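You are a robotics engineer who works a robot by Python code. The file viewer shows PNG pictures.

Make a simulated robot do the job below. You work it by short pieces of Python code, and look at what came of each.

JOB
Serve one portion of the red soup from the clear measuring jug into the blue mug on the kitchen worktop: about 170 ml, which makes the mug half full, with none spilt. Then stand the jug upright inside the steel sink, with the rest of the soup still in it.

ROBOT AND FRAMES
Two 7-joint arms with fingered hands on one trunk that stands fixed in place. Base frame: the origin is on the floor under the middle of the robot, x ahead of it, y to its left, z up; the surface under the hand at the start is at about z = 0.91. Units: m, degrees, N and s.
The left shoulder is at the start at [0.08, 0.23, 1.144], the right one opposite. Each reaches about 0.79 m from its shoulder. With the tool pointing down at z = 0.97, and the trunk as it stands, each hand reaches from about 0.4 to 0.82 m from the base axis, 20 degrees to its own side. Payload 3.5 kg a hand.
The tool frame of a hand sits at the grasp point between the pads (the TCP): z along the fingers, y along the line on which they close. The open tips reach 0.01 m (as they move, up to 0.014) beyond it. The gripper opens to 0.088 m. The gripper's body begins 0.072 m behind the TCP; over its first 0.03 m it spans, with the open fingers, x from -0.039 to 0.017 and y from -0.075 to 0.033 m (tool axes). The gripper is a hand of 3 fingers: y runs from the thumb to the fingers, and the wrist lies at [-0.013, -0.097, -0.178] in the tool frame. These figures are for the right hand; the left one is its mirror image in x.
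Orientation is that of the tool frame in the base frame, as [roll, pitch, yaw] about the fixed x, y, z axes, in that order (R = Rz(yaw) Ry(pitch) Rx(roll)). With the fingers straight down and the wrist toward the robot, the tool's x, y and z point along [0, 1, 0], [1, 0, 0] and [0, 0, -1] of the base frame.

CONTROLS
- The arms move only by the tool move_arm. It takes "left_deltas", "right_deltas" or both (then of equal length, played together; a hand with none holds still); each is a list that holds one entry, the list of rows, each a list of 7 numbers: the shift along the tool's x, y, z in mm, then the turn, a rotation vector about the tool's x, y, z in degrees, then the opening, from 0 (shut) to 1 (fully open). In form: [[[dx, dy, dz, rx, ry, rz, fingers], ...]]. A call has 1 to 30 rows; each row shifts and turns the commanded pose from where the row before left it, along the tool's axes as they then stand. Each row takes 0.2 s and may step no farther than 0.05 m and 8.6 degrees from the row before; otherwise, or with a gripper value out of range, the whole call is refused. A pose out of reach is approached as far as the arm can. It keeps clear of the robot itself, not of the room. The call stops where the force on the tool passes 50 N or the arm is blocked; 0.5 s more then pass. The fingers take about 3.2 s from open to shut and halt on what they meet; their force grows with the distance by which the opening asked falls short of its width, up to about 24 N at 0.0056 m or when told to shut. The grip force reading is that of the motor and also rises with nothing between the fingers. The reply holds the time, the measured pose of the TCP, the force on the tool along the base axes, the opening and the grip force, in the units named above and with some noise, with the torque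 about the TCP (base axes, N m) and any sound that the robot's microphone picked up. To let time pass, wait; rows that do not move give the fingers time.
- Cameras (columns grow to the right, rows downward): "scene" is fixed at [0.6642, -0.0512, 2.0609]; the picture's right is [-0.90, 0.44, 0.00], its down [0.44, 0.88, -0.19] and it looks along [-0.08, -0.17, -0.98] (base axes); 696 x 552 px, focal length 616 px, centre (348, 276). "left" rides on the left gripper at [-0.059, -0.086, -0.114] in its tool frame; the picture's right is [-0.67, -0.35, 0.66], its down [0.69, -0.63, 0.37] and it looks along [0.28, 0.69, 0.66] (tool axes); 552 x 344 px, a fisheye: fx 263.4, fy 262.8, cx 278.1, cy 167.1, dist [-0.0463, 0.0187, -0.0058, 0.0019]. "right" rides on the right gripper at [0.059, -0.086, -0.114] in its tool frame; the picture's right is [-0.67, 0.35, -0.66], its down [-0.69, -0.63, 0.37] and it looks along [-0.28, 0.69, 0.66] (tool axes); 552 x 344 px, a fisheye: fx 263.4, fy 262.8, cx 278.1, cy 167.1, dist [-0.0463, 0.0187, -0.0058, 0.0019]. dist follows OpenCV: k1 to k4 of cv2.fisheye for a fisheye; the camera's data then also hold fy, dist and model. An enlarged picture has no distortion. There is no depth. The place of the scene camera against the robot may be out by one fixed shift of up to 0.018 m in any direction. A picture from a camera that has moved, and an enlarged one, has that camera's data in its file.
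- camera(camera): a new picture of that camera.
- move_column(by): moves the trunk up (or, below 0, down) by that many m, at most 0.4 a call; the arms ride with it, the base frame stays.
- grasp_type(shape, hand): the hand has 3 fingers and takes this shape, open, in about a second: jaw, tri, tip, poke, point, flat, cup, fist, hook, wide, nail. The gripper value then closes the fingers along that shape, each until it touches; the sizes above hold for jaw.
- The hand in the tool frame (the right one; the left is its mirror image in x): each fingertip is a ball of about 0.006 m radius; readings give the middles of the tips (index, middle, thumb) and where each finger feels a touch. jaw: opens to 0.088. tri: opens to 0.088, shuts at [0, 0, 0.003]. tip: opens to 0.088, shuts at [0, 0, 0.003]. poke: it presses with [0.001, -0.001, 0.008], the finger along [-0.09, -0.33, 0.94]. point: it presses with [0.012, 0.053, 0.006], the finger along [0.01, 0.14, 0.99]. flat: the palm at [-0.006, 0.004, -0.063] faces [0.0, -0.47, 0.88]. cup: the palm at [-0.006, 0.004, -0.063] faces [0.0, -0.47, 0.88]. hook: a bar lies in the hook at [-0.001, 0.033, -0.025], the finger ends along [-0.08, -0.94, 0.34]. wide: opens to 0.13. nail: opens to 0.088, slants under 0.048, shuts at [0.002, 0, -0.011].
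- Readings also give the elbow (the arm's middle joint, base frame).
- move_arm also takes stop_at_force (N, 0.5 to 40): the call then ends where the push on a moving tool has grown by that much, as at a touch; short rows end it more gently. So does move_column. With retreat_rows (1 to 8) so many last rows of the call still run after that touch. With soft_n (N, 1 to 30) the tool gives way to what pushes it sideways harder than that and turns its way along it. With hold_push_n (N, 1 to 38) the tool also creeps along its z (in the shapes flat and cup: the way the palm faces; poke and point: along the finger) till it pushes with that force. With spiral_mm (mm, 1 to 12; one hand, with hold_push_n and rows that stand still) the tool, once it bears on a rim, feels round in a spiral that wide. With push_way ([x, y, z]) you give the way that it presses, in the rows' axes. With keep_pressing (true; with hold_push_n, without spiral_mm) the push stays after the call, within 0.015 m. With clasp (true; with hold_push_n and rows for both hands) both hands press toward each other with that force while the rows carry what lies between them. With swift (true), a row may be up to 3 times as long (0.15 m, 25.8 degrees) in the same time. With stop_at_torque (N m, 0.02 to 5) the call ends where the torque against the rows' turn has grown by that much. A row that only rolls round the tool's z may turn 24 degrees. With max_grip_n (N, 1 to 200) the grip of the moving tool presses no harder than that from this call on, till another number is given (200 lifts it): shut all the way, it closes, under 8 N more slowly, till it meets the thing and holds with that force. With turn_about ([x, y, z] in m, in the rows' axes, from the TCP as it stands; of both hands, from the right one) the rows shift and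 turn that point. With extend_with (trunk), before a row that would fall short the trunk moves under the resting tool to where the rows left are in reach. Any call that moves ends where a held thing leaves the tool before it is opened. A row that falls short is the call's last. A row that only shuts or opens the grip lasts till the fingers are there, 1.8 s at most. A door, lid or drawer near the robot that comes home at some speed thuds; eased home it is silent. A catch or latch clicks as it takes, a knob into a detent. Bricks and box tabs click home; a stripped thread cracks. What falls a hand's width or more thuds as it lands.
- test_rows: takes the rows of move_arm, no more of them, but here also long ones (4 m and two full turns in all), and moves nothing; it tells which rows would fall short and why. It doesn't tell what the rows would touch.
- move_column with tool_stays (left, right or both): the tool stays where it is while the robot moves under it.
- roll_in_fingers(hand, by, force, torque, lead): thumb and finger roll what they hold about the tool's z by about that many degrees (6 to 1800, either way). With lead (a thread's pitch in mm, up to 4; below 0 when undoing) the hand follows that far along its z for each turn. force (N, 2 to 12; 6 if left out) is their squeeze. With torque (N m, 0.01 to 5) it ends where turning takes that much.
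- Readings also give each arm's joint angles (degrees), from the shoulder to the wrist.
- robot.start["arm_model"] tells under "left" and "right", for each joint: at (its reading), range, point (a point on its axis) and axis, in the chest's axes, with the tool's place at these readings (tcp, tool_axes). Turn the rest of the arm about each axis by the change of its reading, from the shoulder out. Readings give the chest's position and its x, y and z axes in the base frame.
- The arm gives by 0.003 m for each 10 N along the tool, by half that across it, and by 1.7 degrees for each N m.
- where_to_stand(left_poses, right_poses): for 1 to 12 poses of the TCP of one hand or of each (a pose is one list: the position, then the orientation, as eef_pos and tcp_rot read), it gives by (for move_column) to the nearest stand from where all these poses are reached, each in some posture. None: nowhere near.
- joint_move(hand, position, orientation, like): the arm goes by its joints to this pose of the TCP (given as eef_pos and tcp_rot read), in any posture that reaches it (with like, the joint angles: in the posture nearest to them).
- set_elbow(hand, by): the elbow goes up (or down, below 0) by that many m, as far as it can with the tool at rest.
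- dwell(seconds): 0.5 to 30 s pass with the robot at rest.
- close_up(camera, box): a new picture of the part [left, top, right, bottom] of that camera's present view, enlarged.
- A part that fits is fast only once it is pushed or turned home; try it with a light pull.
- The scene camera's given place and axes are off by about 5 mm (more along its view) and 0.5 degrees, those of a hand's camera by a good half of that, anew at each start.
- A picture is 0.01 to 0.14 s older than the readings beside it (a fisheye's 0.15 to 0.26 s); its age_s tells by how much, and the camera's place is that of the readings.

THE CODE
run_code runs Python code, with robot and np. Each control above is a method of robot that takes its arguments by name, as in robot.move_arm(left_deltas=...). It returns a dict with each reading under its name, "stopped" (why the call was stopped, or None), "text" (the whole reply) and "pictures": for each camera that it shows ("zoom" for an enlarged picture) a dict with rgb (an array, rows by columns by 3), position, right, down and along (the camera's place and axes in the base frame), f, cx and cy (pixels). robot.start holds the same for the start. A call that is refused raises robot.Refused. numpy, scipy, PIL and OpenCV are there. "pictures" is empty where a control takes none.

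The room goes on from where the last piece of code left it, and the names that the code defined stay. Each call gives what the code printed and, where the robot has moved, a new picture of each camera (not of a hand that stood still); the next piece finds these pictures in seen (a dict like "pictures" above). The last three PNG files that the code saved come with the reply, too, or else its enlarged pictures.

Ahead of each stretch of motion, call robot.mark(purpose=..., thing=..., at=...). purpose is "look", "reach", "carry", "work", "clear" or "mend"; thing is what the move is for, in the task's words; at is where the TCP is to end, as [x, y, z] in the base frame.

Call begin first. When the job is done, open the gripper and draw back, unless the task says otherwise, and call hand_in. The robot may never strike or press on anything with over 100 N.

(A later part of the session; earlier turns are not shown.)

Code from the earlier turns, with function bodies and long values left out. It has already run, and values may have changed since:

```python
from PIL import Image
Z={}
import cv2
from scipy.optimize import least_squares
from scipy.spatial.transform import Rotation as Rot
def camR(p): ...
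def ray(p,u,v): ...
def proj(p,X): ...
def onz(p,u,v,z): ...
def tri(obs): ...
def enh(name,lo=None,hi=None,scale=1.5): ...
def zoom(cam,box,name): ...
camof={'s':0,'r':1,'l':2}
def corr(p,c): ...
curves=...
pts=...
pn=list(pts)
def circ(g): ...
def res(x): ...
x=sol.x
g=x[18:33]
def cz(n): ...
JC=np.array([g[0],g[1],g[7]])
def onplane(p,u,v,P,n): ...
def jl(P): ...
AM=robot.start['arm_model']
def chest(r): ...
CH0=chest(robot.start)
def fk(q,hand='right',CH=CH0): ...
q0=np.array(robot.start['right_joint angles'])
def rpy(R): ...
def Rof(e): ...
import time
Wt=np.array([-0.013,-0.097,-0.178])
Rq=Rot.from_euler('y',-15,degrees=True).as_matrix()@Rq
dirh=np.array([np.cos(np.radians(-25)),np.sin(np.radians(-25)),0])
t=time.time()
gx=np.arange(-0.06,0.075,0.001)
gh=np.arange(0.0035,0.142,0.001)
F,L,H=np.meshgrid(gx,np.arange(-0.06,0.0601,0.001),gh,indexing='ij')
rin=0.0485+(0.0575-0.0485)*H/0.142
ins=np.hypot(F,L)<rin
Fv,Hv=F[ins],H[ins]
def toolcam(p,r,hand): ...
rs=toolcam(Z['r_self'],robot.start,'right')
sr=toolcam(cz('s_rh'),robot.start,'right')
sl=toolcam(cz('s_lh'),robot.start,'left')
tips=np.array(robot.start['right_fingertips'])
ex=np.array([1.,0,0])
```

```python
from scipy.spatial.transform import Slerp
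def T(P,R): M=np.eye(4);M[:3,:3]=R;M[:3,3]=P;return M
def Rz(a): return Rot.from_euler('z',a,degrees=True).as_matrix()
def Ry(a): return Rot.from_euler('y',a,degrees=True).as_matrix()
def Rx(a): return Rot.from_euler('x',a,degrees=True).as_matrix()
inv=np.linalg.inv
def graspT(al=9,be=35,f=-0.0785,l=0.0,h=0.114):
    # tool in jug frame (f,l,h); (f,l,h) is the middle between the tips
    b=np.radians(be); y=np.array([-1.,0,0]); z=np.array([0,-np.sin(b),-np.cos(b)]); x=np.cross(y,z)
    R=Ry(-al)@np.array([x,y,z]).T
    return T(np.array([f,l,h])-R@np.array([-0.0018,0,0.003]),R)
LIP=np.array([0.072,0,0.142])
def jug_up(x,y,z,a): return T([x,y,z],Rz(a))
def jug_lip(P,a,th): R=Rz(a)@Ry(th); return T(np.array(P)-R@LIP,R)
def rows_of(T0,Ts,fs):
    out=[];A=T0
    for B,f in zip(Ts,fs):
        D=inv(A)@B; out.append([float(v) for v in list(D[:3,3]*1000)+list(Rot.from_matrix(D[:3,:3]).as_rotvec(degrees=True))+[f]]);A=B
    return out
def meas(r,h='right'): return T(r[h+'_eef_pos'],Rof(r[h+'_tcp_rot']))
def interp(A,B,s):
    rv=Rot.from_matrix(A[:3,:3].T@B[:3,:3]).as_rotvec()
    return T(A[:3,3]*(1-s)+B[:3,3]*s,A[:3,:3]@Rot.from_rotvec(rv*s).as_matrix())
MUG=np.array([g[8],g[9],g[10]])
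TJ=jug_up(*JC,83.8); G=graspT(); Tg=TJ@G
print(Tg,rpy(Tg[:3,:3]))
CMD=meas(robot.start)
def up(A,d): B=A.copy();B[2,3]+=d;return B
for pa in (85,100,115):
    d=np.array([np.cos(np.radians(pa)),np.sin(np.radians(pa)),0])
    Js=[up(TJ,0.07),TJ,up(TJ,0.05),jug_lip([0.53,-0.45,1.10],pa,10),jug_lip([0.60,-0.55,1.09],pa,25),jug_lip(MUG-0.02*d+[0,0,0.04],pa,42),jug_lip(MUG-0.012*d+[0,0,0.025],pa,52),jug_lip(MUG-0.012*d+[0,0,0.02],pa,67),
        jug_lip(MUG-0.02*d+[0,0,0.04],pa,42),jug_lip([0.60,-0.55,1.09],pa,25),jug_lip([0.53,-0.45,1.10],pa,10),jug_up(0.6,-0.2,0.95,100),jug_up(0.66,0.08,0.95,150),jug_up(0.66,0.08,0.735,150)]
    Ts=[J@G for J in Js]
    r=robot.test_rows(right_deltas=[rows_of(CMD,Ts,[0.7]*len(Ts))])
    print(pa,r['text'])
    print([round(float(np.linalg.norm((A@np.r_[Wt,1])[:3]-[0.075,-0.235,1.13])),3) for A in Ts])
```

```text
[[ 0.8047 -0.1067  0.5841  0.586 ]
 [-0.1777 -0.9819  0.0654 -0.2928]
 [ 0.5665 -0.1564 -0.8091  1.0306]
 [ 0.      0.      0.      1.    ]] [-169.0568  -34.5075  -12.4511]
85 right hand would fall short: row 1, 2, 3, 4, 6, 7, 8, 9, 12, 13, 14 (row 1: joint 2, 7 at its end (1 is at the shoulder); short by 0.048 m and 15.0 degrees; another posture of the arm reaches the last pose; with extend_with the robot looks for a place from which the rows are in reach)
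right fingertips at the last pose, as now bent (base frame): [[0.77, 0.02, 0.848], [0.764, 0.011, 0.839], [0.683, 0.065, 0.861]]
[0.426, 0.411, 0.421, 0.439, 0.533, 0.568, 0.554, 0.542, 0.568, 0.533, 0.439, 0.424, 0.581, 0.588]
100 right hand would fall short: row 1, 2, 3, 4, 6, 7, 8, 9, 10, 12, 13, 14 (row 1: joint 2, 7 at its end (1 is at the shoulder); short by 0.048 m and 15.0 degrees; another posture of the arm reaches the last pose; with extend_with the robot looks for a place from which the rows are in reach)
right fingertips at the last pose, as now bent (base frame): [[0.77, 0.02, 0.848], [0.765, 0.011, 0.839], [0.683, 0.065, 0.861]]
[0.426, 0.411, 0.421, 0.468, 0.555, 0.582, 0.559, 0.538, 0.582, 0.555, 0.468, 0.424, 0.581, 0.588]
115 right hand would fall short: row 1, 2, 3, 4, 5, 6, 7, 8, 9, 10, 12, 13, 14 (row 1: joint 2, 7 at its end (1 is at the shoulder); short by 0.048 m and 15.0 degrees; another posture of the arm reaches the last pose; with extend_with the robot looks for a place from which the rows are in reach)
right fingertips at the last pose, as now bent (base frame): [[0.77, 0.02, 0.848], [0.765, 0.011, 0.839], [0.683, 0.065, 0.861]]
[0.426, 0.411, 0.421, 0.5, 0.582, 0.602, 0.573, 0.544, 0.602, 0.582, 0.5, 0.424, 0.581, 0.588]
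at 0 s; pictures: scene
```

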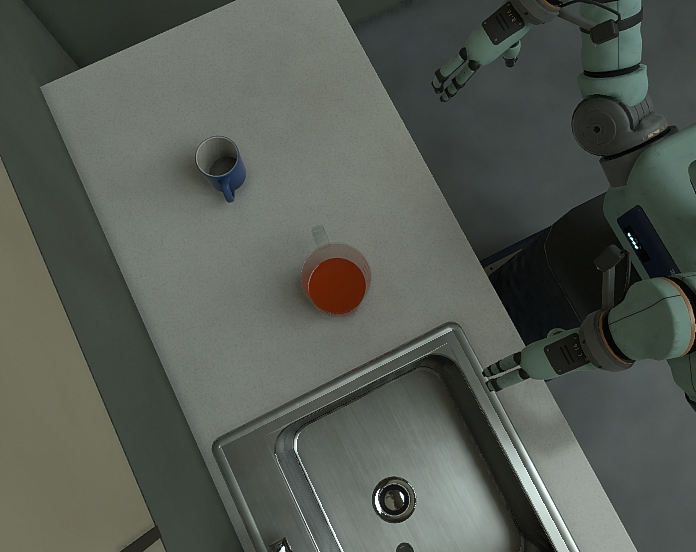

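```python
RNG=np.array(AM['right']['range'])
def ik(Tt,qi,CH=CH0,fix=None,lim=None,it=60,hand='right'):
    q=np.array(qi,float)
    free=[i for i in range(7) if i!=fix]
    for k in range(it):
        P,R,J,AX=fk(q,hand,CH)
        e=np.r_[Tt[:3,3]-P,0.2*cv2.Rodrigues(Tt[:3,:3]@R.T)[0].ravel()]
        if np.linalg.norm(e)<2e-4: break
        Jm=np.vstack([np.cross(AX,P-J).T,0.2*AX.T])[:,free]
        dq=Jm.T@np.linalg.solve(Jm@Jm.T+1e-4*np.eye(6),e)
        n=np.abs(dq).max()
        if n>0.4:dq*=0.4/n
        q[free]+=np.degrees(dq)
        if lim is not None:q=np.clip(q,RNG[:,0]+lim,RNG[:,1]-lim)
    return (q+180)%360-180,np.linalg.norm(e)
def family(Tt,CH=CH0,step=20,show=True):
    out=[]
    for q1 in range(-60,171,step):
        seen_=[]
        for q2 in (30,110):
          for q3 in (-70,70):
            for q5,q6 in ((90,-90),(-90,90),(90,90),(-90,-90)):
                q,e=ik(Tt,[q1,q2,q3,70,q5,q6,0],CH,fix=0,it=40)
                if e<5e-4 and np.all(q[:4]>=RNG[:4,0]) and np.all(q[:4]<=RNG[:4,1]) and not any(np.abs(q-s).max()<3 for s in seen_):
                    seen_.append(q)
        for q in seen_:
            mg=np.min(np.minimum(q-RNG[:,0],RNG[:,1]-q)); out.append((q,mg))
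            if show: print(np.round(q).astype(int),'margin',round(mg),'elbow',np.round(fk(q,CH=CH)[2][3],2))
    return out
print('start');family(CMD)
print('grasp');family(Tg)
d=np.array([0,1.,0])
print('pour');_=family(jug_lip(MUG-0.012*d+[0,0,0.02],90,60)@G)
print('sink');_=family(jug_up(0.6,0.07,0.74,110)@G)
```

```text
start
[ -60  125  140   99 -153  164  148] margin 0 elbow [ 0.16 -0.48  1.26]
[ -60  125  140   99  175 -164  116] margin -11 elbow [ 0.16 -0.48  1.26]
[ -40  121  116   98 -134  148  161] margin 11 elbow [ 0.13 -0.49  1.27]
[ -40  122  116   98  166 -148  101] margin -2 elbow [ 0.13 -0.49  1.27]
[ -20  121   94   97  164 -140   93] margin 0 elbow [ 0.12 -0.49  1.28]
[ -20  121   94   97 -124  140  166] margin 6 elbow [ 0.12 -0.49  1.28]
[   0  121   71   97  163 -134   87] margin 1 elbow [ 0.1  -0.48  1.28]
[   0  121   71   97 -116  134  169] margin 3 elbow [ 0.1  -0.48  1.28]
[  20  123   48   98  163 -126   81] margin 1 elbow [ 0.09 -0.48  1.29]
[  20  123   48   98 -106  126  171] margin 1 elbow [ 0.09 -0.48  1.29]
[  40  132   20   99  164 -112   67] margin 0 elbow [ 0.05 -0.46  1.32]
[ 40 132  20  99 -90 112 174] margin -2 elbow [ 0.05 -0.46  1.32]
[ 120   96  -39  105  178 -160  116] margin -14 elbow [ 0.16 -0.49  1.26]
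[ 120   96  -39  105 -143  160  154] margin 4 elbow [ 0.16 -0.49  1.26]
[ 140  100  -63  106  168 -146  101] margin -4 elbow [ 0.14 -0.5   1.28]
[ 140  100  -63  106 -128  146  165] margin 7 elbow [ 0.14 -0.5   1.28]
[ 160  101  -86  107  164 -138   94] margin 0 elbow [ 0.12 -0.49  1.28]
[ 160  101  -86  107 -122  138  169] margin 3 elbow [ 0.12 -0.49  1.28]
[160  -2  86 107  18 134  54] margin 10 elbow [ 0.22 -0.08  1.37]
[ 160   -2   86  107  -63 -134  -26] margin 10 elbow [ 0.22 -0.08  1.37]
grasp
[ 80  63 -51 105 166 152 -87] margin -2 elbow [ 0.31 -0.43  1.12]
[  80   63  -51  105  112 -152 -141] margin 12 elbow [ 0.31 -0.43  1.12]
[ 100   70  -79  106  107 -125 -150] margin 22 elbow [ 0.3  -0.43  1.2 ]
[ 100   70  -79  106 -162  125  -59] margin 2 elbow [ 0.3  -0.43  1.2 ]
[ 120   69 -107  106  105 -106 -155] margin 17 elbow [ 0.3  -0.41  1.26]
[ 120   69 -107  106 -142  106  -43] margin 22 elbow [ 0.3  -0.41  1.26]
[ 140   60 -136  105  107  -83 -161] margin 11 elbow [ 0.28 -0.36  1.32]
[ 140   60 -136  105 -121   83  -29] margin 11 elbow [ 0.28 -0.36  1.32]
[140 -21 136 105 -99 -44  76] margin 2 elbow [ 0.28 -0.01  1.23]
[ 140  -21  136  105   59   44 -127] margin 2 elbow [ 0.28 -0.01  1.23]
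pour
[ 80  71 -60  60  22 -82 131] margin 41 elbow [ 0.29 -0.46  1.14]
[ 80  71 -60  60 155  82 -96] margin 9 elbow [ 0.29 -0.46  1.14]
[ 80  20  60  60 -74 -34  63] margin 43 elbow [ 0.37 -0.28  1.05]
[  80   20   60   60   89   34 -134] margin 38 elbow [ 0.37 -0.28  1.05]
[100  74 -99  60  37 -80 145] margin 27 elbow [ 0.29 -0.45  1.19]
[100  74 -99  60 171  80 -80] margin -7 elbow [ 0.29 -0.45  1.19]
[100  16  99  60  26   9 -95] margin 39 elbow [ 0.39 -0.24  1.13]
[ 100   16   99   60 -148   -9   88] margin 16 elbow [ 0.39 -0.24  1.13]
[ 120   66 -143   60   54  -72  159] margin 4 elbow [ 0.3  -0.41  1.24]
[ 120   66 -143   60 -166   72  -61] margin -2 elbow [ 0.3  -0.41  1.24]
[120  28 143  60  94 -30 175] margin -3 elbow [ 0.37 -0.27  1.23]
[ 120   28  143   60 -102   30  -20] margin 4 elbow [ 0.37 -0.27  1.23]
sink
[  60    1  -31   75   30 -121  166] margin 6 elbow [ 0.31 -0.18  0.93]
[ 60   1 -31  74 127 121 -97] margin 24 elbow [ 0.31 -0.18  0.93]
[  80   19  -68   75   67 -115 -169] margin 3 elbow [ 0.37 -0.23  1.03]
[ 80  19 -68  75 171 115 -64] margin -7 elbow [ 0.37 -0.23  1.03]
[ 100   22  -98   76   83  -94 -162] margin 10 elbow [ 0.39 -0.22  1.12]
[ 100   22  -98   76 -153   94  -38] margin 11 elbow [ 0.39 -0.22  1.12]
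[ 120   12 -130   75   99  -66 -162] margin 10 elbow [ 0.37 -0.15  1.2 ]
[ 120   12 -130   75 -117   66  -18] margin 17 elbow [ 0.37 -0.15  1.2 ]
at 0 s; pictures: none, as the robot has not moved
```

```python
def bfk(Q,CH=CH0,hand='right'):
    m=AM[hand];n=len(Q);R=np.tile(CH[1],(n,1,1));t=np.tile(CH[0],(n,1));J=[];AX=[]
    for i in range(7):
        a=np.array(m['axis'][i]);a=a/np.linalg.norm(a);p=np.array(m['point'][i])
        J.append(R@p+t);AX.append(R@a)
        K=np.array([[0,-a[2],a[1]],[a[2],0,-a[0]],[-a[1],a[0],0]]);th=np.radians(Q[:,i]-m['at'][i])[:,None,None]
        Ri=np.eye(3)+np.sin(th)*K+(1-np.cos(th))*(K@K)
        t=t+np.einsum('nij,nj->ni',R,p-Ri@p);R=R@Ri
    A=np.array(m['tool_axes']).T;u,s,vt=np.linalg.svd(A)
    return R@np.array(m['tcp'])+t,R@(u@vt),np.stack(J,1),np.stack(AX,1)
def bik(Tt,Q,CH=CH0,it=40,null=0.0,hand='right'):
    Q=Q.copy();mid=RNG.mean(1)
    for k in range(it):
        P,R,J,AX=bfk(Q,CH,hand)
        e=np.c_[Tt[:3,3]-P,0.2*Rot.from_matrix(Tt[:3,:3]@R.transpose(0,2,1)).as_rotvec()]
        Jm=np.concatenate([np.cross(AX,P[:,None]-J),0.2*AX],2).transpose(0,2,1)
        Ji=Jm.transpose(0,2,1)@np.linalg.inv(Jm@Jm.transpose(0,2,1)+2e-5*np.eye(6))
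        dq=np.einsum('nij,nj->ni',Ji,e)
        if null and k<it-6:
            a=np.exp(-(Q-RNG[:,0])/4);b=np.exp(-(RNG[:,1]-Q)/4);gq=(a-b)/(a+b).sum(1,keepdims=True)*null
            dq+=gq-np.einsum('nij,nj->ni',Ji@Jm,gq)
        dq*=np.minimum(1,0.4/np.abs(dq).max(1))[:,None]
        Q=np.clip(Q+np.degrees(dq),RNG[:,0]-25*(np.arange(7)!=3),RNG[:,1]+25)
    return Q,np.linalg.norm(e,axis=1),np.minimum(Q-RNG[:,0],RNG[:,1]-Q).min(1),J
def graspA(al,be,f=-0.0785,l=0.0,h=0.116):
    b=np.radians(be); y=np.array([1.,0,0]); z=np.array([0,-np.sin(b),-np.cos(b)]); x=np.cross(y,z)
    R=Ry(-al)@np.array([x,y,z]).T
    return T(np.array([f,l,h])-R@np.array([0,0,0.003]),R)
def CHby(by): return (CH0[0]+np.array([-0.35*by,0,by]),Ry(-60*by)@CH0[1])
def dirv(a): return np.array([np.cos(np.radians(a)),np.sin(np.radians(a)),0])
seedsB=np.array([[110,70,-93,106,106,-115,-152],[120,69,-107,106,-142,106,-43],[80,63,-51,105,160,152,-87.]])
seedsP=np.array([[120,66,-140,60,54,-72,-195],[120,66,-143,60,-166,72,-61],[80,71,-60,60,155,82,-96.]])
for by in (0,-0.1):
  for be in (10,25,37):
    G=graspT(9,be)
    Q,e,m,J=bik(TJ@G,seedsB,CHby(by),null=0.1); print('by',by,'be',be,'grasp',np.round(m),np.round(e,3))
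    for pa in (65,80,100,120,140):
        o=[]
        for th in (48,65):
            Q,e,m,J=bik(jug_lip(MUG-0.015*dirv(pa)+[0,0,0.02],pa,th)@G,seedsP,CHby(by),null=0.1)
            o.append((np.round(m),np.round(e,3)))
        print('   ',pa,o)
```

```text
by 0 be 10 grasp [12. 39. -4.] [0. 0. 0.]
    65 [(array([-19.,  15.,  27.]), array([0.129, 0.041, 0.044])), (array([-21.,   3.,  27.]), array([0.137, 0.047, 0.048]))]
    80 [(array([-25.,  19.,  23.]), array([0.162, 0.032, 0.028])), (array([-25.,   8.,  23.]), array([0.145, 0.02 , 0.017]))]
    100 [(array([-25.,  20.,  23.]), array([0.214, 0.022, 0.017])), (array([-25.,  10.,  32.]), array([0.103, 0.   , 0.   ]))]
    120 [(array([-25.,   8.,  23.]), array([0.277, 0.024, 0.016])), (array([-25.,   4.,  34.]), array([0.075, 0.   , 0.   ]))]
    140 [(array([ 1.,  8., -5.]), array([0.055, 0.038, 0.031])), (array([-18., -14.,  -6.]), array([0., 0., 0.]))]
by 0 be 25 grasp [18. 34.  2.] [0. 0. 0.]
    65 [(array([-25.,  15.,  29.]), array([0.058, 0.   , 0.   ])), (array([-25.,   7.,  26.]), array([0.056, 0.   , 0.   ]))]
    80 [(array([-25.,  16.,  36.]), array([0.08, 0.  , 0.  ])), (array([-25.,   5.,  44.]), array([0.04, 0.  , 0.  ]))]
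    100 [(array([-25.,  20.,  36.]), array([0.112, 0.   , 0.   ])), (array([-25.,  -0.,  41.]), array([0.013, 0.   , 0.   ]))]
    120 [(array([-25.,  22.,  14.]), array([0.199, 0.   , 0.   ])), (array([-17., -11.,   7.]), array([0., 0., 0.]))]
    140 [(array([-25., -20.,  -3.]), array([0.053, 0.08 , 0.044])), (array([  7., -13.,  12.]), array([0., 0., 0.]))]
by 0 be 37 grasp [24. 28.  7.] [0. 0. 0.]
    65 [(array([-23.,   9.,  51.]), array([0., 0., 0.])), (array([-22.,   1.,  51.]), array([0., 0., 0.]))]
    80 [(array([-25.,   9.,  45.]), array([0.009, 0.   , 0.   ])), (array([-20.,  -2.,  51.]), array([0., 0., 0.]))]
    100 [(array([-25.,  10.,  16.]), array([0.003, 0.   , 0.   ])), (array([-15., -10.,  24.]), array([0., 0., 0.]))]
    120 [(array([ -8.,  25., -16.]), array([0., 0., 0.])), (array([ -3., -25.,   4.]), array([0.   , 0.018, 0.   ]))]
    140 [(array([-7., -1.,  6.]), array([0.125, 0.07 , 0.072])), (array([31., 31., 30.]), array([0., 0., 0.]))]
by -0.1 be 10 grasp [ 12.  30. -12.] [0. 0. 0.]
    65 [(array([-25.,   0.,   0.]), array([0.153, 0.032, 0.031])), (array([-25.,   0.,   0.]), array([0.12 , 0.031, 0.029]))]
    80 [(array([-25.,   0.,   0.]), array([0.187, 0.021, 0.017])), (array([-25.,   9.,  21.]), array([0.136, 0.   , 0.   ]))]
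    100 [(array([-25.,  11.,   2.]), array([0.219, 0.005, 0.003])), (array([-25.,   6.,  32.]), array([0.124, 0.   , 0.   ]))]
    120 [(array([-25.,  12.,  12.]), array([0.287, 0.002, 0.002])), (array([-25.,   5.,  22.]), array([0.153, 0.   , 0.   ]))]
    140 [(array([-8., -3., -9.]), array([0.007, 0.027, 0.022])), (array([-25.,   1., -19.]), array([0.042, 0.   , 0.   ]))]
by -0.1 be 25 grasp [20. 29. -7.] [0. 0. 0.]
    65 [(array([-25.,  10.,  35.]), array([0.069, 0.   , 0.   ])), (array([-25.,   1.,  35.]), array([0.062, 0.   , 0.   ]))]
    80 [(array([-25.,  13.,  34.]), array([0.104, 0.   , 0.   ])), (array([-25.,   1.,  37.]), array([0.064, 0.   , 0.   ]))]
    100 [(array([-25.,  19.,  26.]), array([0.152, 0.   , 0.   ])), (array([-25.,  -1.,  30.]), array([0.078, 0.   , 0.   ]))]
    120 [(array([-25.,  35.,   8.]), array([0.262, 0.   , 0.   ])), (array([-25.,  -5.,  -5.]), array([0.034, 0.   , 0.   ]))]
    140 [(array([-20.,  -4., -25.]), array([0.024, 0.02 , 0.022])), (array([-5.,  4., -8.]), array([0., 0., 0.]))]
by -0.1 be 37 grasp [26. 26. -3.] [0. 0. 0.]
    65 [(array([-25.,   4.,  39.]), array([0.021, 0.   , 0.   ])), (array([-25.,  -4.,  40.]), array([0.015, 0.   , 0.   ]))]
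    80 [(array([-25.,   6.,  37.]), array([0.048, 0.   , 0.   ])), (array([-25.,  -5.,  40.]), array([0.016, 0.   , 0.   ]))]
    100 [(array([-25.,  13.,  13.]), array([0.115, 0.   , 0.   ])), (array([-25.,  -9.,  12.]), array([0.007, 0.   , 0.   ]))]
    120 [(array([-25.,  39.,  -4.]), array([0.027, 0.   , 0.   ])), (array([-16., -19., -19.]), array([0., 0., 0.]))]
    140 [(array([-25.,  -2.,  14.]), array([0.042, 0.028, 0.032])), (array([-5., 43., 43.]), array([0., 0., 0.]))]
at 0 s; pictures: none, as the robot has not moved
```

```python
def chain(Ts,q,CH=CH0,names=None):
    out=[]
    for i,A in enumerate(Ts):
        Q,e,m,J=bik(A,q[None],CH,it=60,null=0.05);q=Q[0]
        print('  ',names[i] if names else i,np.round(q).astype(int),'m',round(m[0]),'e',round(e[0],3),'elb',np.round(J[0,3],2),'wr',np.round(J[0,5],2))
        out.append(q)
    return out
for nm,seed,be,pa in (('F1',seedsB[1],28,70),('F1',seedsB[1],35,60),('F2',seedsB[2],37,85)):
    G=graspT(9,be);d=dirv(pa);print(nm,be,pa)
    Js=[up(TJ,0.07),TJ,up(TJ,0.04),jug_lip([0.56,-0.40,1.10],pa,10),jug_lip([0.60,-0.55,1.08],pa,30),jug_lip(MUG-0.02*d+[0,0,0.04],pa,42),jug_lip(MUG-0.015*d+[0,0,0.02],pa,52),jug_lip(MUG-0.015*d+[0,0,0.02],pa,62),jug_lip(MUG-0.015*d+[0,0,0.02],pa,68),
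        jug_lip([0.56,-0.40,1.10],pa,10),jug_up(0.6,-0.2,0.95,95),jug_up(0.6,0.0,0.95,115),jug_up(0.6,0.08,0.95,120),jug_up(0.6,0.08,0.74,120),jug_up(0.6,0.08,0.74,150),jug_up(0.62,0.08,0.74,180)]
    chain([J@G for J in Js],seed)
```

```text
F1 28 70
   0 [ 132   67 -111   96 -130  110  -60] m 34 e 0.0 elb [ 0.28 -0.39  1.3 ] wr [ 0.5  -0.21  1.26]
   1 [ 125   66 -113  101 -131  102  -48] m 33 e 0.0 elb [ 0.3  -0.4   1.27] wr [ 0.5  -0.21  1.19]
   2 [ 129   67 -112   98 -130  107  -55] m 34 e 0.0 elb [ 0.29 -0.4   1.29] wr [ 0.5  -0.21  1.23]
   3 [ 140   95 -128   98 -148  113  -77] m 16 e 0.0 elb [ 0.18 -0.49  1.26] wr [ 0.45 -0.42  1.25]
   4 [ 128   84 -131   66 -150   93  -86] m 14 e 0.0 elb [ 0.23 -0.47  1.26] wr [ 0.51 -0.52  1.24]
   5 [ 113   61 -129   39 -146   89  -88] m 18 e 0.0 elb [ 0.33 -0.4   1.22] wr [ 0.6  -0.47  1.2 ]
   6 [ 113   58 -135   42 -152   94  -86] m 12 e 0.0 elb [ 0.34 -0.38  1.22] wr [ 0.61 -0.44  1.17]
   7 [ 114   54 -141   43 -158   98  -87] m 6 e 0.0 elb [ 0.35 -0.36  1.22] wr [ 0.62 -0.42  1.16]
   8 [ 114   51 -144   43 -161  101  -88] m 3 e 0.0 elb [ 0.35 -0.35  1.21] wr [ 0.63 -0.4   1.15]
   9 [ 140   95 -128   98 -148  113  -77] m 16 e 0.0 elb [ 0.18 -0.49  1.26] wr [ 0.45 -0.42  1.25]
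   10 [ 127   67 -110   97 -129   98  -60] m 35 e 0.0 elb [ 0.29 -0.4   1.28] wr [ 0.51 -0.22  1.23]
   11 [ 127   41 -104   82 -123   92  -64] m 41 e 0.0 elb [ 0.35 -0.27  1.28] wr [ 0.52 -0.05  1.23]
   12 [ 127   28 -101   69 -120   91  -68] m 43 e 0.0 elb [ 0.36 -0.21  1.27] wr [0.52 0.03 1.23]
   13 [ 109   18 -112   68 -128   74  -45] m 35 e 0.0 elb [ 0.38 -0.18  1.16] wr [0.52 0.03 1.02]
   14 [ 104   21 -106   61 -123   52  -72] m 41 e 0.0 elb [ 0.39 -0.21  1.14] wr [ 0.56 -0.01  1.02]
   15 [  95    5  -88   19  -86   47 -152] m 17 e 0.004 elb [ 0.36 -0.12  1.07] wr [ 0.62 -0.02  1.02]
F1 35 60
   0 [ 134   69 -114  102 -133  106  -49] m 31 e 0.0 elb [ 0.27 -0.4   1.3 ] wr [ 0.48 -0.21  1.25]
   1 [ 127   67 -117  106 -135   99  -38] m 29 e 0.0 elb [ 0.29 -0.4   1.28] wr [ 0.48 -0.21  1.18]
   2 [ 131   68 -115  104 -134  103  -44] m 30 e 0.0 elb [ 0.28 -0.4   1.29] wr [ 0.48 -0.21  1.22]
   3 [ 146   95 -135  105 -155  122  -64] m 9 e 0.0 elb [ 0.17 -0.49  1.27] wr [ 0.44 -0.39  1.24]
   4 [ 133   85 -137   74 -156  102  -76] m 8 e 0.0 elb [ 0.22 -0.47  1.27] wr [ 0.5  -0.5   1.23]
   5 [ 118   64 -134   50 -152  100  -79] m 12 e 0.0 elb [ 0.31 -0.4   1.24] wr [ 0.59 -0.45  1.19]
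   6 [ 116   58 -139   49 -156  104  -80] m 8 e 0.0 elb [ 0.33 -0.38  1.23] wr [ 0.61 -0.43  1.17]
   7 [ 116   53 -143   47 -160  107  -85] m 4 e 0.0 elb [ 0.34 -0.36  1.22] wr [ 0.62 -0.41  1.15]
   8 [ 115   50 -146   45 -163  109  -87] m 1 e 0.0 elb [ 0.35 -0.35  1.22] wr [ 0.63 -0.39  1.15]
   9 [ 146   95 -135  105 -155  122  -64] m 9 e 0.0 elb [ 0.17 -0.49  1.27] wr [ 0.44 -0.39  1.24]
   10 [ 129   69 -113  103 -133   93  -49] m 31 e 0.0 elb [ 0.28 -0.4   1.29] wr [ 0.49 -0.21  1.22]
   11 [ 128   43 -107   89 -125   86  -51] m 39 e 0.0 elb [ 0.34 -0.28  1.29] wr [ 0.5  -0.05  1.22]
   12 [ 128   31 -104   77 -123   85  -55] m 41 e 0.0 elb [ 0.35 -0.22  1.28] wr [0.5  0.02 1.22]
   13 [ 111   19 -116   74 -133   70  -30] m 31 e 0.0 elb [ 0.38 -0.19  1.17] wr [0.5  0.02 1.01]
   14 [ 105   23 -110   67 -129   44  -55] m 35 e 0.0 elb [ 0.39 -0.22  1.14] wr [ 0.55 -0.02  1.01]
   15 [  94    9  -87   23  -80   41 -151] m 21 e 0.0 elb [ 0.37 -0.16  1.07] wr [ 0.62 -0.03  1.01]
F2 37 85
   0 [ 89  64 -51 103 161 162 -99] m 2 e 0.0 elb [ 0.32 -0.43  1.16] wr [ 0.48 -0.21  1.25]
   1 [ 76  61 -47 106 156 157 -93] m 7 e 0.0 elb [ 0.32 -0.43  1.1 ] wr [ 0.48 -0.21  1.18]
   2 [ 83  63 -49 105 159 160 -96] m 4 e 0.0 elb [ 0.32 -0.43  1.14] wr [ 0.48 -0.21  1.22]
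   3 [  47   61   12   97  139  141 -142] m 23 e 0.0 elb [ 0.24 -0.48  1.03] wr [ 0.44 -0.44  1.23]
   4 [  60   51   26   69  136   91 -145] m 27 e 0.0 elb [ 0.29 -0.44  1.04] wr [ 0.48 -0.54  1.23]
   5 [  73   41   26   50  118   68 -129] m 43 e 0.0 elb [ 0.34 -0.38  1.06] wr [ 0.57 -0.5   1.19]
   6 [  67   40   19   57  115   67 -126] m 46 e 0.0 elb [ 0.33 -0.38  1.03] wr [ 0.57 -0.47  1.16]
   7 [  64   42   10   61  111   68 -122] m 50 e 0.0 elb [ 0.33 -0.39  1.02] wr [ 0.57 -0.45  1.15]
   8 [  62   43    5   62  109   69 -120] m 52 e 0.0 elb [ 0.32 -0.39  1.02] wr [ 0.58 -0.43  1.14]
   9 [  48   60   13   97  137  142 -143] m 22 e 0.0 elb [ 0.25 -0.47  1.02] wr [ 0.44 -0.44  1.23]
   10 [  74   56  -34  103  153  154 -109] m 10 e 0.0 elb [ 0.32 -0.42  1.09] wr [ 0.48 -0.21  1.22]
   11 [  83   27  -36   90  145  148 -115] m 16 e 0.0 elb [ 0.38 -0.27  1.07] wr [ 0.5  -0.05  1.22]
   12 [  85   11  -30   78  137  142 -118] m 22 e 0.0 elb [ 0.38 -0.19  1.06] wr [0.5  0.02 1.22]
   13 [ 60   3 -32  75 137 109 -96] m 26 e 0.0 elb [ 0.31 -0.19  0.93] wr [0.5  0.02 1.01]
   14 [  59   -9   -4   67  150   82 -133] m 14 e 0.0 elb [ 0.3  -0.14  0.92] wr [ 0.55 -0.02  1.01]
   15 [  83  -10   35   25  163   62 -175] m -3 e 0.0 elb [ 0.35 -0.12  1.03] wr [ 0.62 -0.04  1.01]
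at 0 s; pictures: none, as the robot has not moved
```

```python
G=graspT(10,30); Tg=TJ@G; Tpre=up(Tg,0.11)
qpre=chain([Tpre],seedsB[1])[0]
S=np.linspace(0,1,11)[:,None]
P,R,J,AX=bfk(q0*(1-S)+qpre*S)
for i in range(11):
    a=P[0];b=P[-1];u=(b-a)/np.linalg.norm(b-a);s=np.clip((P[i]-a)@u,0,np.linalg.norm(b-a))
    print(P[i],J[i,5],round(np.linalg.norm(P[i]-a-s*u),3))
print(rpy(Tpre[:3,:3]),Tpre[:3,3])
```

```text
0 [ 135   68 -109   94 -130  113  -64] m 34 e 0.0 elb [ 0.27 -0.39  1.31] wr [ 0.49 -0.21  1.3 ]
[ 0.3299 -0.3238  1.3168] [ 0.233  -0.3368  1.4946] 0.0
[ 0.4059 -0.392   1.3408] [ 0.2518 -0.3908  1.4728] 0.096
[ 0.4692 -0.454   1.3738] [ 0.2804 -0.4287  1.4438] 0.187
[ 0.5173 -0.481   1.4105] [ 0.3172 -0.4471  1.4121] 0.248
[ 0.5534 -0.4524  1.4387] [ 0.3586 -0.445   1.3821] 0.266
[ 0.5778 -0.3698  1.4377] [ 0.3998 -0.424   1.3567] 0.247
[ 0.5877 -0.2633  1.3884] [ 0.4361 -0.388   1.3369] 0.21
[ 0.5852 -0.1824  1.2934] [ 0.4641 -0.3427  1.3224] 0.173
[ 0.5807 -0.1668  1.1886] [ 0.4825 -0.2943  1.3122] 0.134
[ 0.583  -0.2169  1.127 ] [ 0.492  -0.2493  1.3055] 0.077
[ 0.5863 -0.2929  1.1406] [ 0.4945 -0.2127  1.3028] 0.0
[-168.4916  -29.4987  -11.9251] [ 0.5863 -0.2929  1.1406]
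at 0 s; pictures: none, as the robot has not moved
```

```python
robot.mark(purpose='reach',thing='clear measuring jug',at=[float(v) for v in Tg[:3,3]])
try:
    r=robot.joint_move(hand='right',position=[float(v) for v in Tpre[:3,3]],orientation=[float(v) for v in rpy(Tpre[:3,:3])],like=[float(v) for v in qpre])
    print(r['text']); LAST=r; CMD=Tpre.copy()
except robot.Refused as e:
    print('refused',e)
```

```text
time_s: 5.4
left_eef_pos: [0.4476, 0.0211, 1.295]
left_tcp_rot: [-179.9, 0.0, 90.0]
left_ft_force: [0.6, 0.2, -0.5]
left_wrist_torque: [-0.03, -0.02, 0.0]
left_finger_gap: 0.0876
left_grip_force: 0.0
left_shape: jaw
left_fingertips: [[-0.0049, 0.049, 0.0021], [0.0083, 0.0499, 0.0034], [0.0, -0.0496, 0.0011]]
left_joint angles: [147.7, 49.1, -80.8, 85.8, 142.5, -116.6, 108.4]
left_elbow: [0.2628, 0.2899, 1.3754]
right_eef_pos: [0.5866, -0.2923, 1.1401]
right_tcp_rot: [-168.4, -29.4, -11.7]
right_ft_force: [-0.2, 0.4, 0.7]
right_wrist_torque: [-0.01, -0.04, 0.0]
right_finger_gap: 0.0877
right_grip_force: 0.1
right_shape: jaw
right_fingertips: [[0.0048, 0.049, 0.0024], [-0.0084, 0.0495, 0.0035], [0.0, -0.0498, 0.0016]]
right_joint angles: [135.7, 68.3, -109.6, 94.7, -130.1, 113.2, -63.4]
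right_elbow: [0.268, -0.3961, 1.3123]
trunk travel left (down, up): [-0.196, 0.259]
chest position: [0.0271, -0.001, 1.1168]
chest axes: [[0.9836, 0.0001, -0.1803], [0.0, 1.0, 0.0006], [0.1803, -0.0006, 0.9836]]
at 5 s; pictures: scene, right
```

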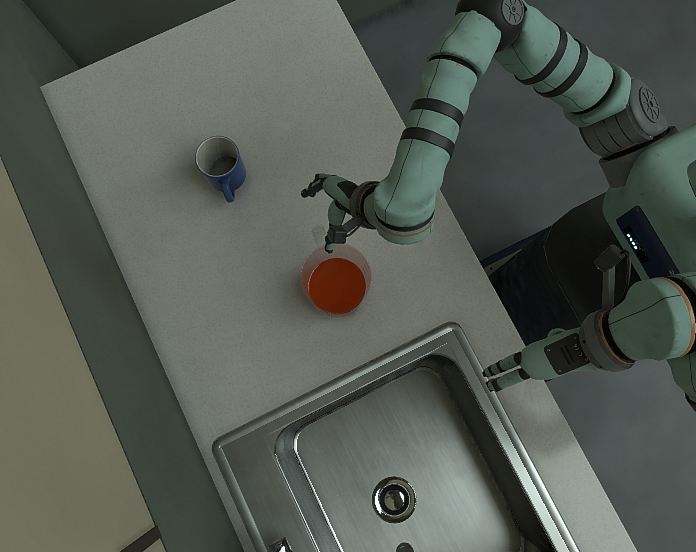

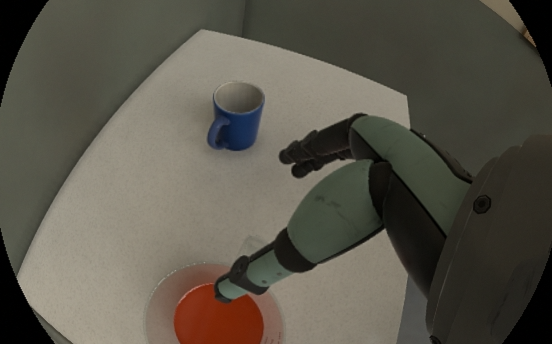

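```python
R1=LAST
for be in (25,30):
  for pa in (60,70,80,90):
    Gx=graspT(10,be);d=dirv(pa)
    Js=[up(TJ,0.05),TJ,up(TJ,0.04),jug_lip([0.575,-0.40,1.10],pa,10),jug_lip([0.60,-0.55,1.08],pa,30),jug_lip(MUG-0.02*d+[0,0,0.04],pa,42)]+[jug_lip(MUG-0.015*d+[0,0,0.02],pa,th) for th in (50,55,60,63,66,70)]+[
        jug_lip(MUG-0.02*d+[0,0,0.04],pa,42),jug_lip([0.60,-0.55,1.08],pa,30),jug_lip([0.575,-0.40,1.10],pa,10),jug_up(0.6,-0.2,0.95,95),jug_up(0.6,0.0,0.95,115),jug_up(0.6,0.08,0.95,120),jug_up(0.6,0.08,0.74,120)]
    r=robot.test_rows(right_deltas=[rows_of(CMD,[J@Gx for J in Js],[0.7]*len(Js))])
    print(be,pa,r['text'].split('\n')[0])
zoom('right',[198,74,278,154],'r_mug1')
zoom('right',[140,220,290,344],'r_jug1');enh('r_jug1',scale=1)
zoom('scene',[285,165,395,255],'s_hand1');enh('s_hand1',scale=1)
Z['r_1']=seen['right']
```

```text
25 60 right hand would fall short: row 12 (row 12: the arm is stretched; short by 0.012 m and 4.0 degrees; another posture of the arm reaches the last pose; with extend_with the robot looks for a place from which the rows are in reach)
25 70 every row is in reach
25 80 every row is in reach
25 90 every row is in reach
30 60 every row is in reach
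30 70 every row is in reach
30 80 every row is in reach
30 90 right hand would fall short: row 12 (row 12: joint 3, 5 at its end (1 is at the shoulder); short by 0.011 m and 4.0 degrees; another posture of the arm reaches the last pose; with extend_with the robot looks for a place from which the rows are in reach)
at 5 s; pictures: scene, r_mug1.png, r_jug1.png, s_hand1.png
```

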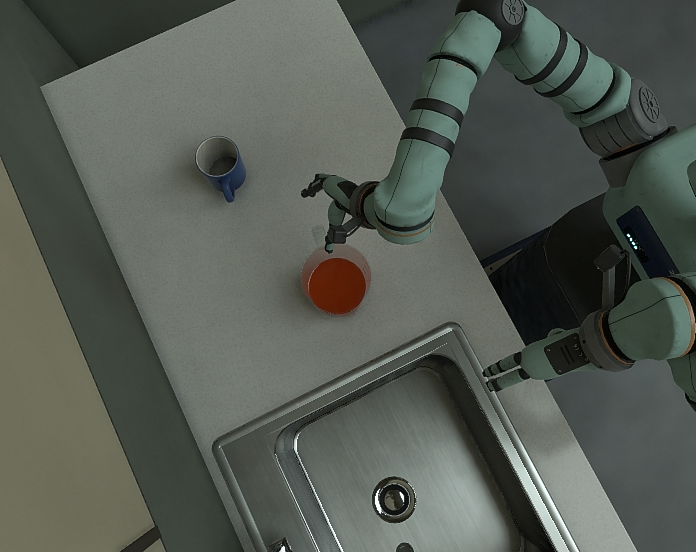

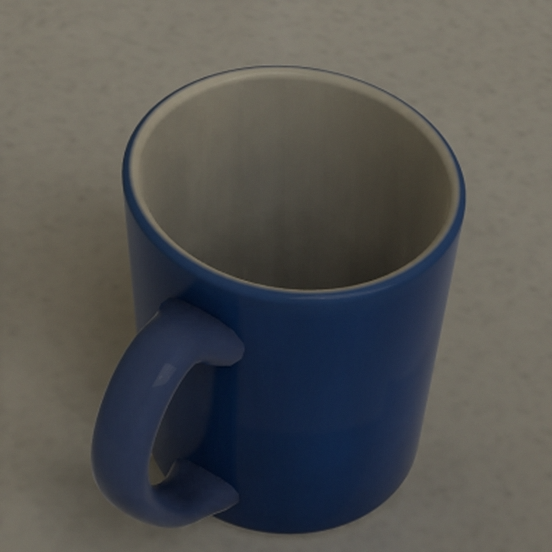

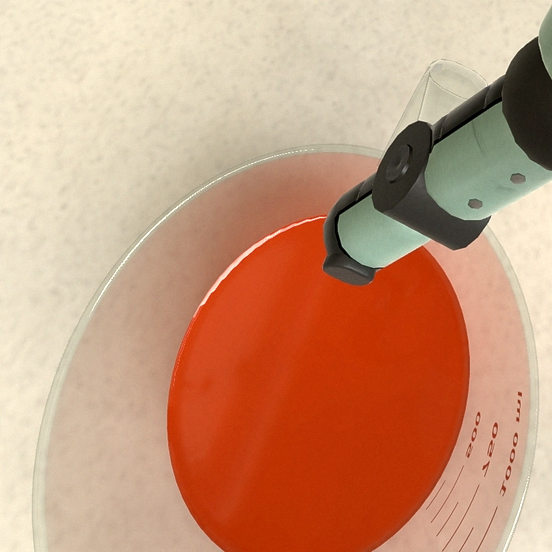

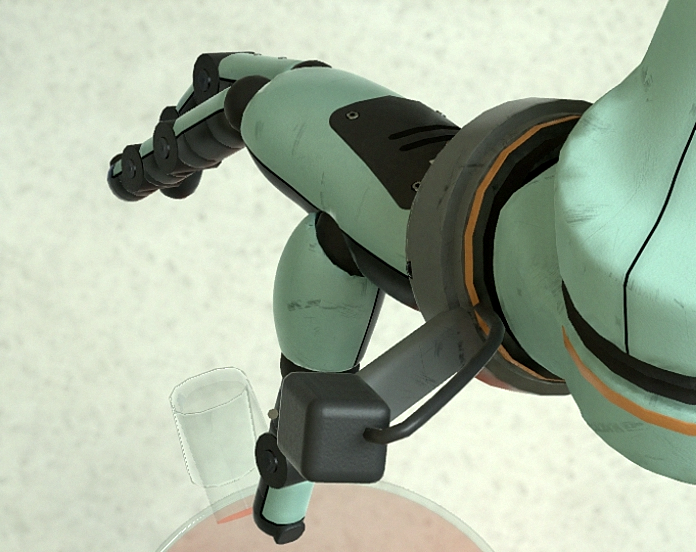

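```python
def corr(p,c):
    q=dict(p); R0=camR(p); R=R0@Rot.from_rotvec(c[3:]).as_matrix()
    q['position']=np.array(p['position'])+R0@c[:3]; q['right'],q['down'],q['along']=R.T
    return q
curves['mrim']['r_mug1']=[(275,66),(200,79),(150,112),(122,170),(135,218),(180,263),(240,290),(310,299),(380,288),(440,253),(466,198),(445,135),(400,97),(340,72)]
curves['mbot']['r_mug1']=[(220,519),(260,531),(300,533),(350,523),(390,496),(412,465)]
curves['jrim']['r_jug1']=[(330,144),(260,158),(190,195),(130,250),(80,325),(48,400),(33,490),(35,545),(500,240),(528,310),(539,390),(530,480)]
curves['jliq']['r_jug1']=[(320,216),(260,239),(210,292),(178,355),(167,425),(185,505),(222,550),(440,255),(463,310),(470,365),(455,450),(420,512),(380,549)]
pts['corner'].append(('r_1',202,29))
tips=np.array(R1['right_fingertips'])
def tw(r,p,h='right'): return (meas(r,h)@np.r_[p,1])[:3]
known=[('s_hand1',130,180,tw(R1,tips[0])),('s_hand1',179,178,tw(R1,tips[1])),('s_hand1',277,515,tw(R1,tips[2])),
 ('r_fi',85,322,tw(robot.start,tips[0])),('r_fi',150,394,tw(robot.start,tips[1])),('r_th',133,335,tw(robot.start,tips[2])),
 ('s_rh',122,490,tw(robot.start,tips[0])),('s_rh',97,446,tw(robot.start,tips[1])),('s_rh',446,315,tw(robot.start,tips[2]))]
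res0=res
def res1(x):
    C=x[:18].reshape(3,6);out=list(res0(x))
    for n,u,v,X in known:
        o,d=ray(corr(Z[n],C[camof[n[0]]]),u,v); out+=list(np.cross(X-o,d)/0.001)
    return np.array(out)
xi=x.copy();xi[:18]=0
sol=least_squares(res1,xi,loss='soft_l1')
x=sol.x;C=x[:18].reshape(3,6);g=x[18:33]
sd=np.sqrt(np.diag(np.linalg.inv(sol.jac.T@sol.jac)))
print(C[:,:3],np.degrees(C[:,3:]),np.sqrt(np.mean(res1(x)**2)));print(res1(x)[-27:].reshape(-1,3))
for k,v in circ(g).items(): print(k,np.array(v))
print(sd[18:33])
PT={k:x[33:].reshape(-1,3)[i] for i,k in enumerate(pn)};print(PT)
for n in ('r_mug1','r_jug1','r_1'):print(Z[n]['position'],Z[n]['along'])
def overlay(n,curvs=[],balls=[],out=None,gain=True):
    a=Z[n]['rgb'].astype(float)
    if gain: a=np.clip(a/np.percentile(a,99.5),0,1)**0.8*255
    a=np.ascontiguousarray(a.astype(np.uint8));p=cz(n)
    for c in curvs:
        for u,v in proj(p,c):
            if abs(u)<5000 and abs(v)<5000: cv2.circle(a,(int(round(u)),int(round(v))),1,(0,255,255),-1)
    for X,rr in balls:
        d=X-p['position'];d/=np.linalg.norm(d);e1=np.cross(d,[0.3,0.5,0.1]);e1/=np.linalg.norm(e1);e2=np.cross(d,e1)
        t=np.linspace(0,2*np.pi,30)[:,None]
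        for u,v in proj(p,X+rr*(np.cos(t)*e1+np.sin(t)*e2)):
            if abs(u)<5000 and abs(v)<5000: cv2.circle(a,(int(round(u)),int(round(v))),1,(255,0,255),-1)
    Image.fromarray(a).save((out or n)+'_o.png')
overlay('s_hand1',balls=[(tw(R1,t),0.006) for t in tips])
overlay('r_fi',balls=[(tw(robot.start,t),0.006) for t in tips])
overlay('r_th',balls=[(tw(robot.start,t),0.006) for t in tips])
```

```text
[[ 0.0075  0.0049  0.0026]
 [-0.0008  0.0007  0.0024]
 [-0.0015 -0.0026  0.0013]] [[-0.3263  0.0082  0.2113]
 [-0.0917  0.1023 -0.1545]
 [ 0.4009  0.0655 -0.1025]] 0.7538973986519735
[[-1.1628 -0.3753  0.2114]
 [-0.4229  0.9045 -0.2482]
 [ 0.0411 -1.0347  0.2237]
 [-0.5166  0.085  -0.6388]
 [-1.283  -0.1207 -1.4186]
 [-0.5088  1.1224 -0.7008]
 [ 0.0107 -0.6144  0.2231]
 [-0.9059  0.1677  0.2716]
 [-0.3364 -0.0927  0.205 ]]
jrim [ 0.5967 -0.2146  1.0568  0.0593]
jliq [ 0.5967 -0.2146  0.9681  0.0517]
jbot [ 0.5967 -0.2146  0.9182  0.0511]
mrim [ 0.6869 -0.5146  1.0094  0.0394]
mbot [ 0.6869 -0.5146  0.9182  0.0372]
mflo [ 0.6869 -0.5146  0.9245  0.0337]
[0.0006 0.0004 0.0013 0.0002 0.0016 0.0003 0.0005 0.0019 0.0007 0.0008 0.0016 0.0002 0.0005 0.0049 0.0015]
{'drain': array([0.674 , 0.1987, 0.7404]), 'hfar': array([ 0.6018, -0.2707,  1.0466]), 'hnear': array([ 0.5798, -0.2686,  1.0447]), 'hend': array([ 0.5864, -0.307 ,  0.9447]), 'spout': array([ 0.6053, -0.1432,  1.0566]), 'corner': array([ 0.9439, -0.8469,  0.9163])}
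[ 0.5873 -0.2317  1.2818] [ 0.0233 -0.5634 -0.8258]
[ 0.5873 -0.2317  1.2818] [ 0.0233 -0.5634 -0.8258]
[ 0.5873 -0.2317  1.2818] [ 0.0233 -0.5634 -0.8258]
at 5 s; pictures: s_hand1_o.png, r_fi_o.png, r_th_o.png
```

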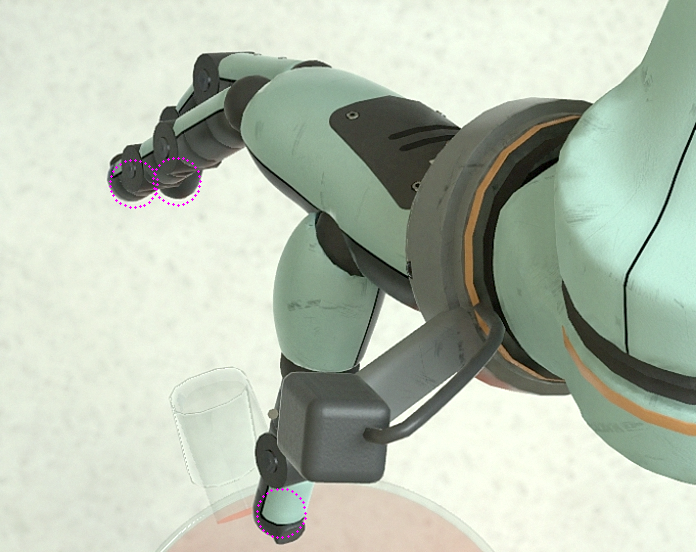

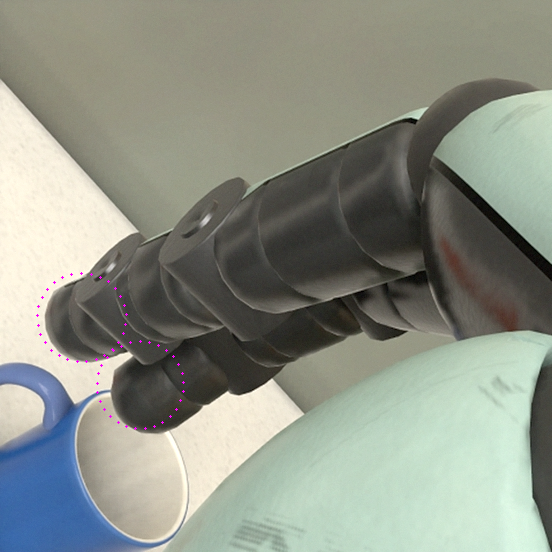

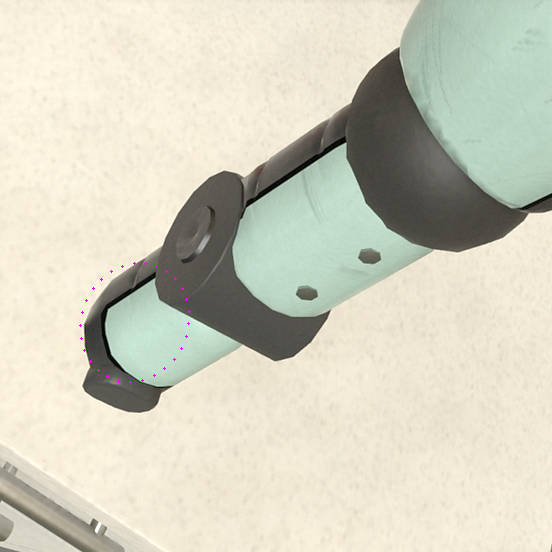

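```python
JC=np.array([g[0],g[1],g[2]-0.142]); MUG=np.array([g[8],g[9],g[10]]); ZT=g[7]
Ho=onz(cz('s_h'),268,111,1.027); print(Ho,np.degrees(np.arctan2(*(JC-Ho)[1::-1])),np.linalg.norm((JC-Ho)[:2]))
AZ=np.degrees(np.arctan2(*(JC-Ho)[1::-1]))
TJ=jug_up(*JC,AZ); G=graspT(10,30,f=-0.079,h=0.114); Tg=TJ@G
def ease(n):
    s=np.arange(1,n+1)/n; return s*s*(3-2*s)
def show(r,h='right'):
    print('t',r['time_s'],'stop',r['stopped'])
    for l in r['text'].split('\n'):
        if not l.startswith(('left_' if h=='right' else 'right_','time_s','chest axes','trunk')): print(l)
def go(Ts,fs,**k):
    global CMD,LAST
    if np.isscalar(fs): fs=[fs]*len(Ts)
    r=robot.move_arm(right_deltas=[rows_of(CMD,Ts,fs)],**k); LAST=r
    CMD=Ts[-1].copy() if not r['stopped'] else meas(r)
    show(r); E=inv(Ts[-1])@meas(r); print('err mm',(meas(r)[:3,3]-Ts[-1][:3,3])*1000,'deg(tool)',Rot.from_matrix(E[:3,:3]).as_rotvec(degrees=True))
    return r
robot.mark(purpose='reach',thing='clear measuring jug',at=[float(v) for v in Tg[:3,3]])
s=ease(9)
r=go([interp(CMD,Tg,a) for a in s],[1-0.32*a for a in s])
R2=r
zoom('right',[185,125,345,285],'r_g2');zoom('scene',[285,195,375,270],'s_g2')
def jugcurves(TJ):
    t=np.linspace(0,2*np.pi,120);o=[np.c_[0.0593*np.cos(t),0.0593*np.sin(t),0*t+0.142]]
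    hs=np.linspace(0.03,0.112,25)
    for l in (-0.011,0.011):
        o.append(np.c_[-0.093-0.004*(hs-0.03)/0.082,0*hs+l,hs]); fs=np.linspace(-0.056,-0.085,12); o.append(np.c_[fs,0*fs+l,0*fs+0.131])
    return [c@TJ[:3,:3].T+TJ[:3,3] for c in o]
tp=np.array(r['right_fingertips'])
print([ (inv(TJ)@np.r_[tw(r,t),1])[:3] for t in tp])
for n in('r_g2','s_g2'):overlay(n,jugcurves(TJ),[(tw(r,t),0.006) for t in tp])
```

```text
[ 0.5851 -0.316   1.027 ] 83.45955268490015 0.10205186908902181
t 7.6 stop None
right_eef_pos: [0.5886, -0.2934, 1.0333]
right_tcp_rot: [-168.5, -29.4, -12.3]
right_ft_force: [-0.1, 0.1, 0.0]
right_wrist_torque: [0.02, -0.02, 0.0]
right_finger_gap: 0.0591
right_grip_force: 0.2
right_shape: jaw
right_fingertips: [[0.0049, 0.0352, 0.0025], [-0.0095, 0.0353, 0.0025], [-0.0003, -0.0347, 0.0035]]
right_joint angles: [122.8, 68.2, -108.7, 102.5, -134.7, 104.5, -47.4]
right_elbow: [0.2899, -0.4074, 1.2668]
right joints allow a turn about the tool's z of: [210.0, -60.0]
chest position: [0.0271, -0.001, 1.1168]
err mm [0.9336 0.2767 1.08  ] deg(tool) [-0.0253 -0.0907  0.0491]
[array([-0.1139, -0.0064,  0.1127]), array([-0.1128,  0.0061,  0.1056]), array([-0.0445, -0.0025,  0.1214])]
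at 8 s; pictures: scene, right, s_g2.png, r_g2_o.png, s_g2_o.png
```

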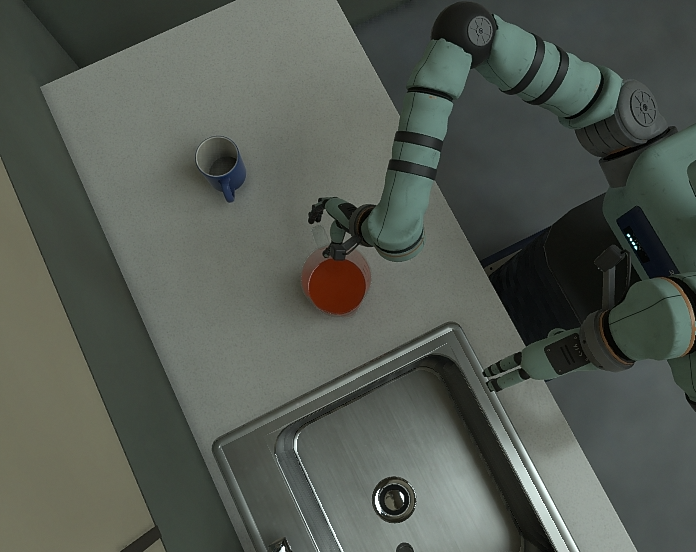

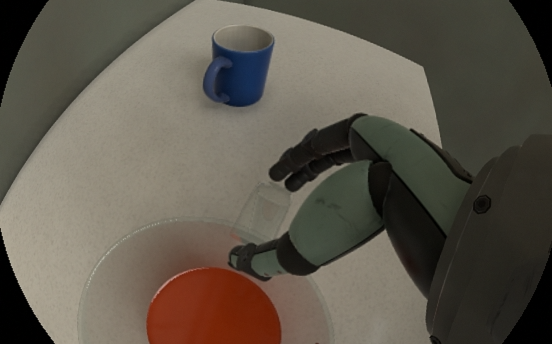

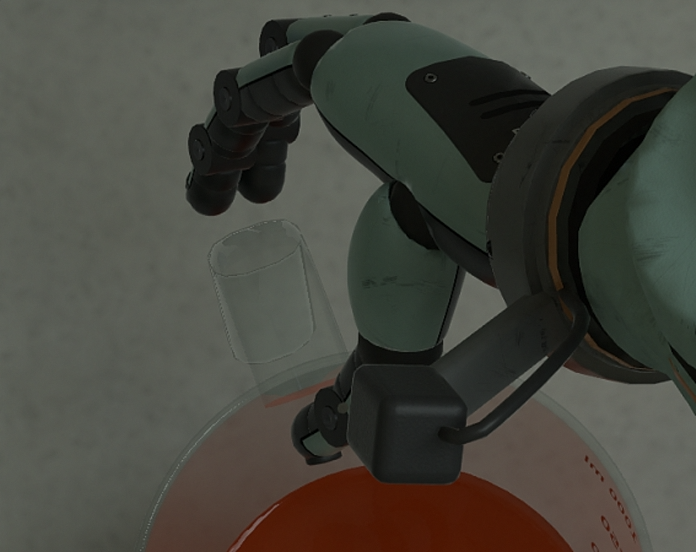

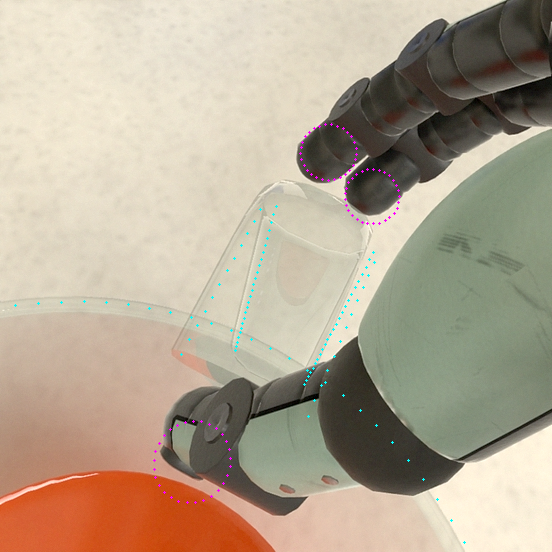

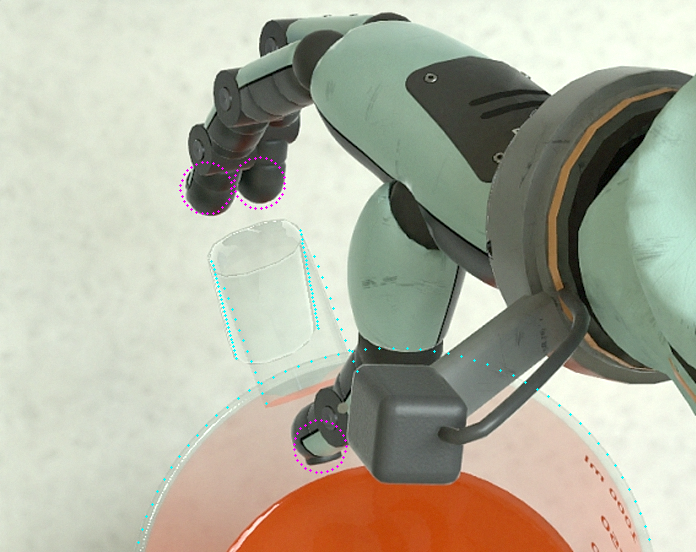

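```python
r=robot.camera(camera='left');print(r['text'])
zoom('left',[440,30,510,100],'l_g2');enh('l_g2',scale=1)
```

```text
taken
at 8 s; pictures: l_g2.png
```

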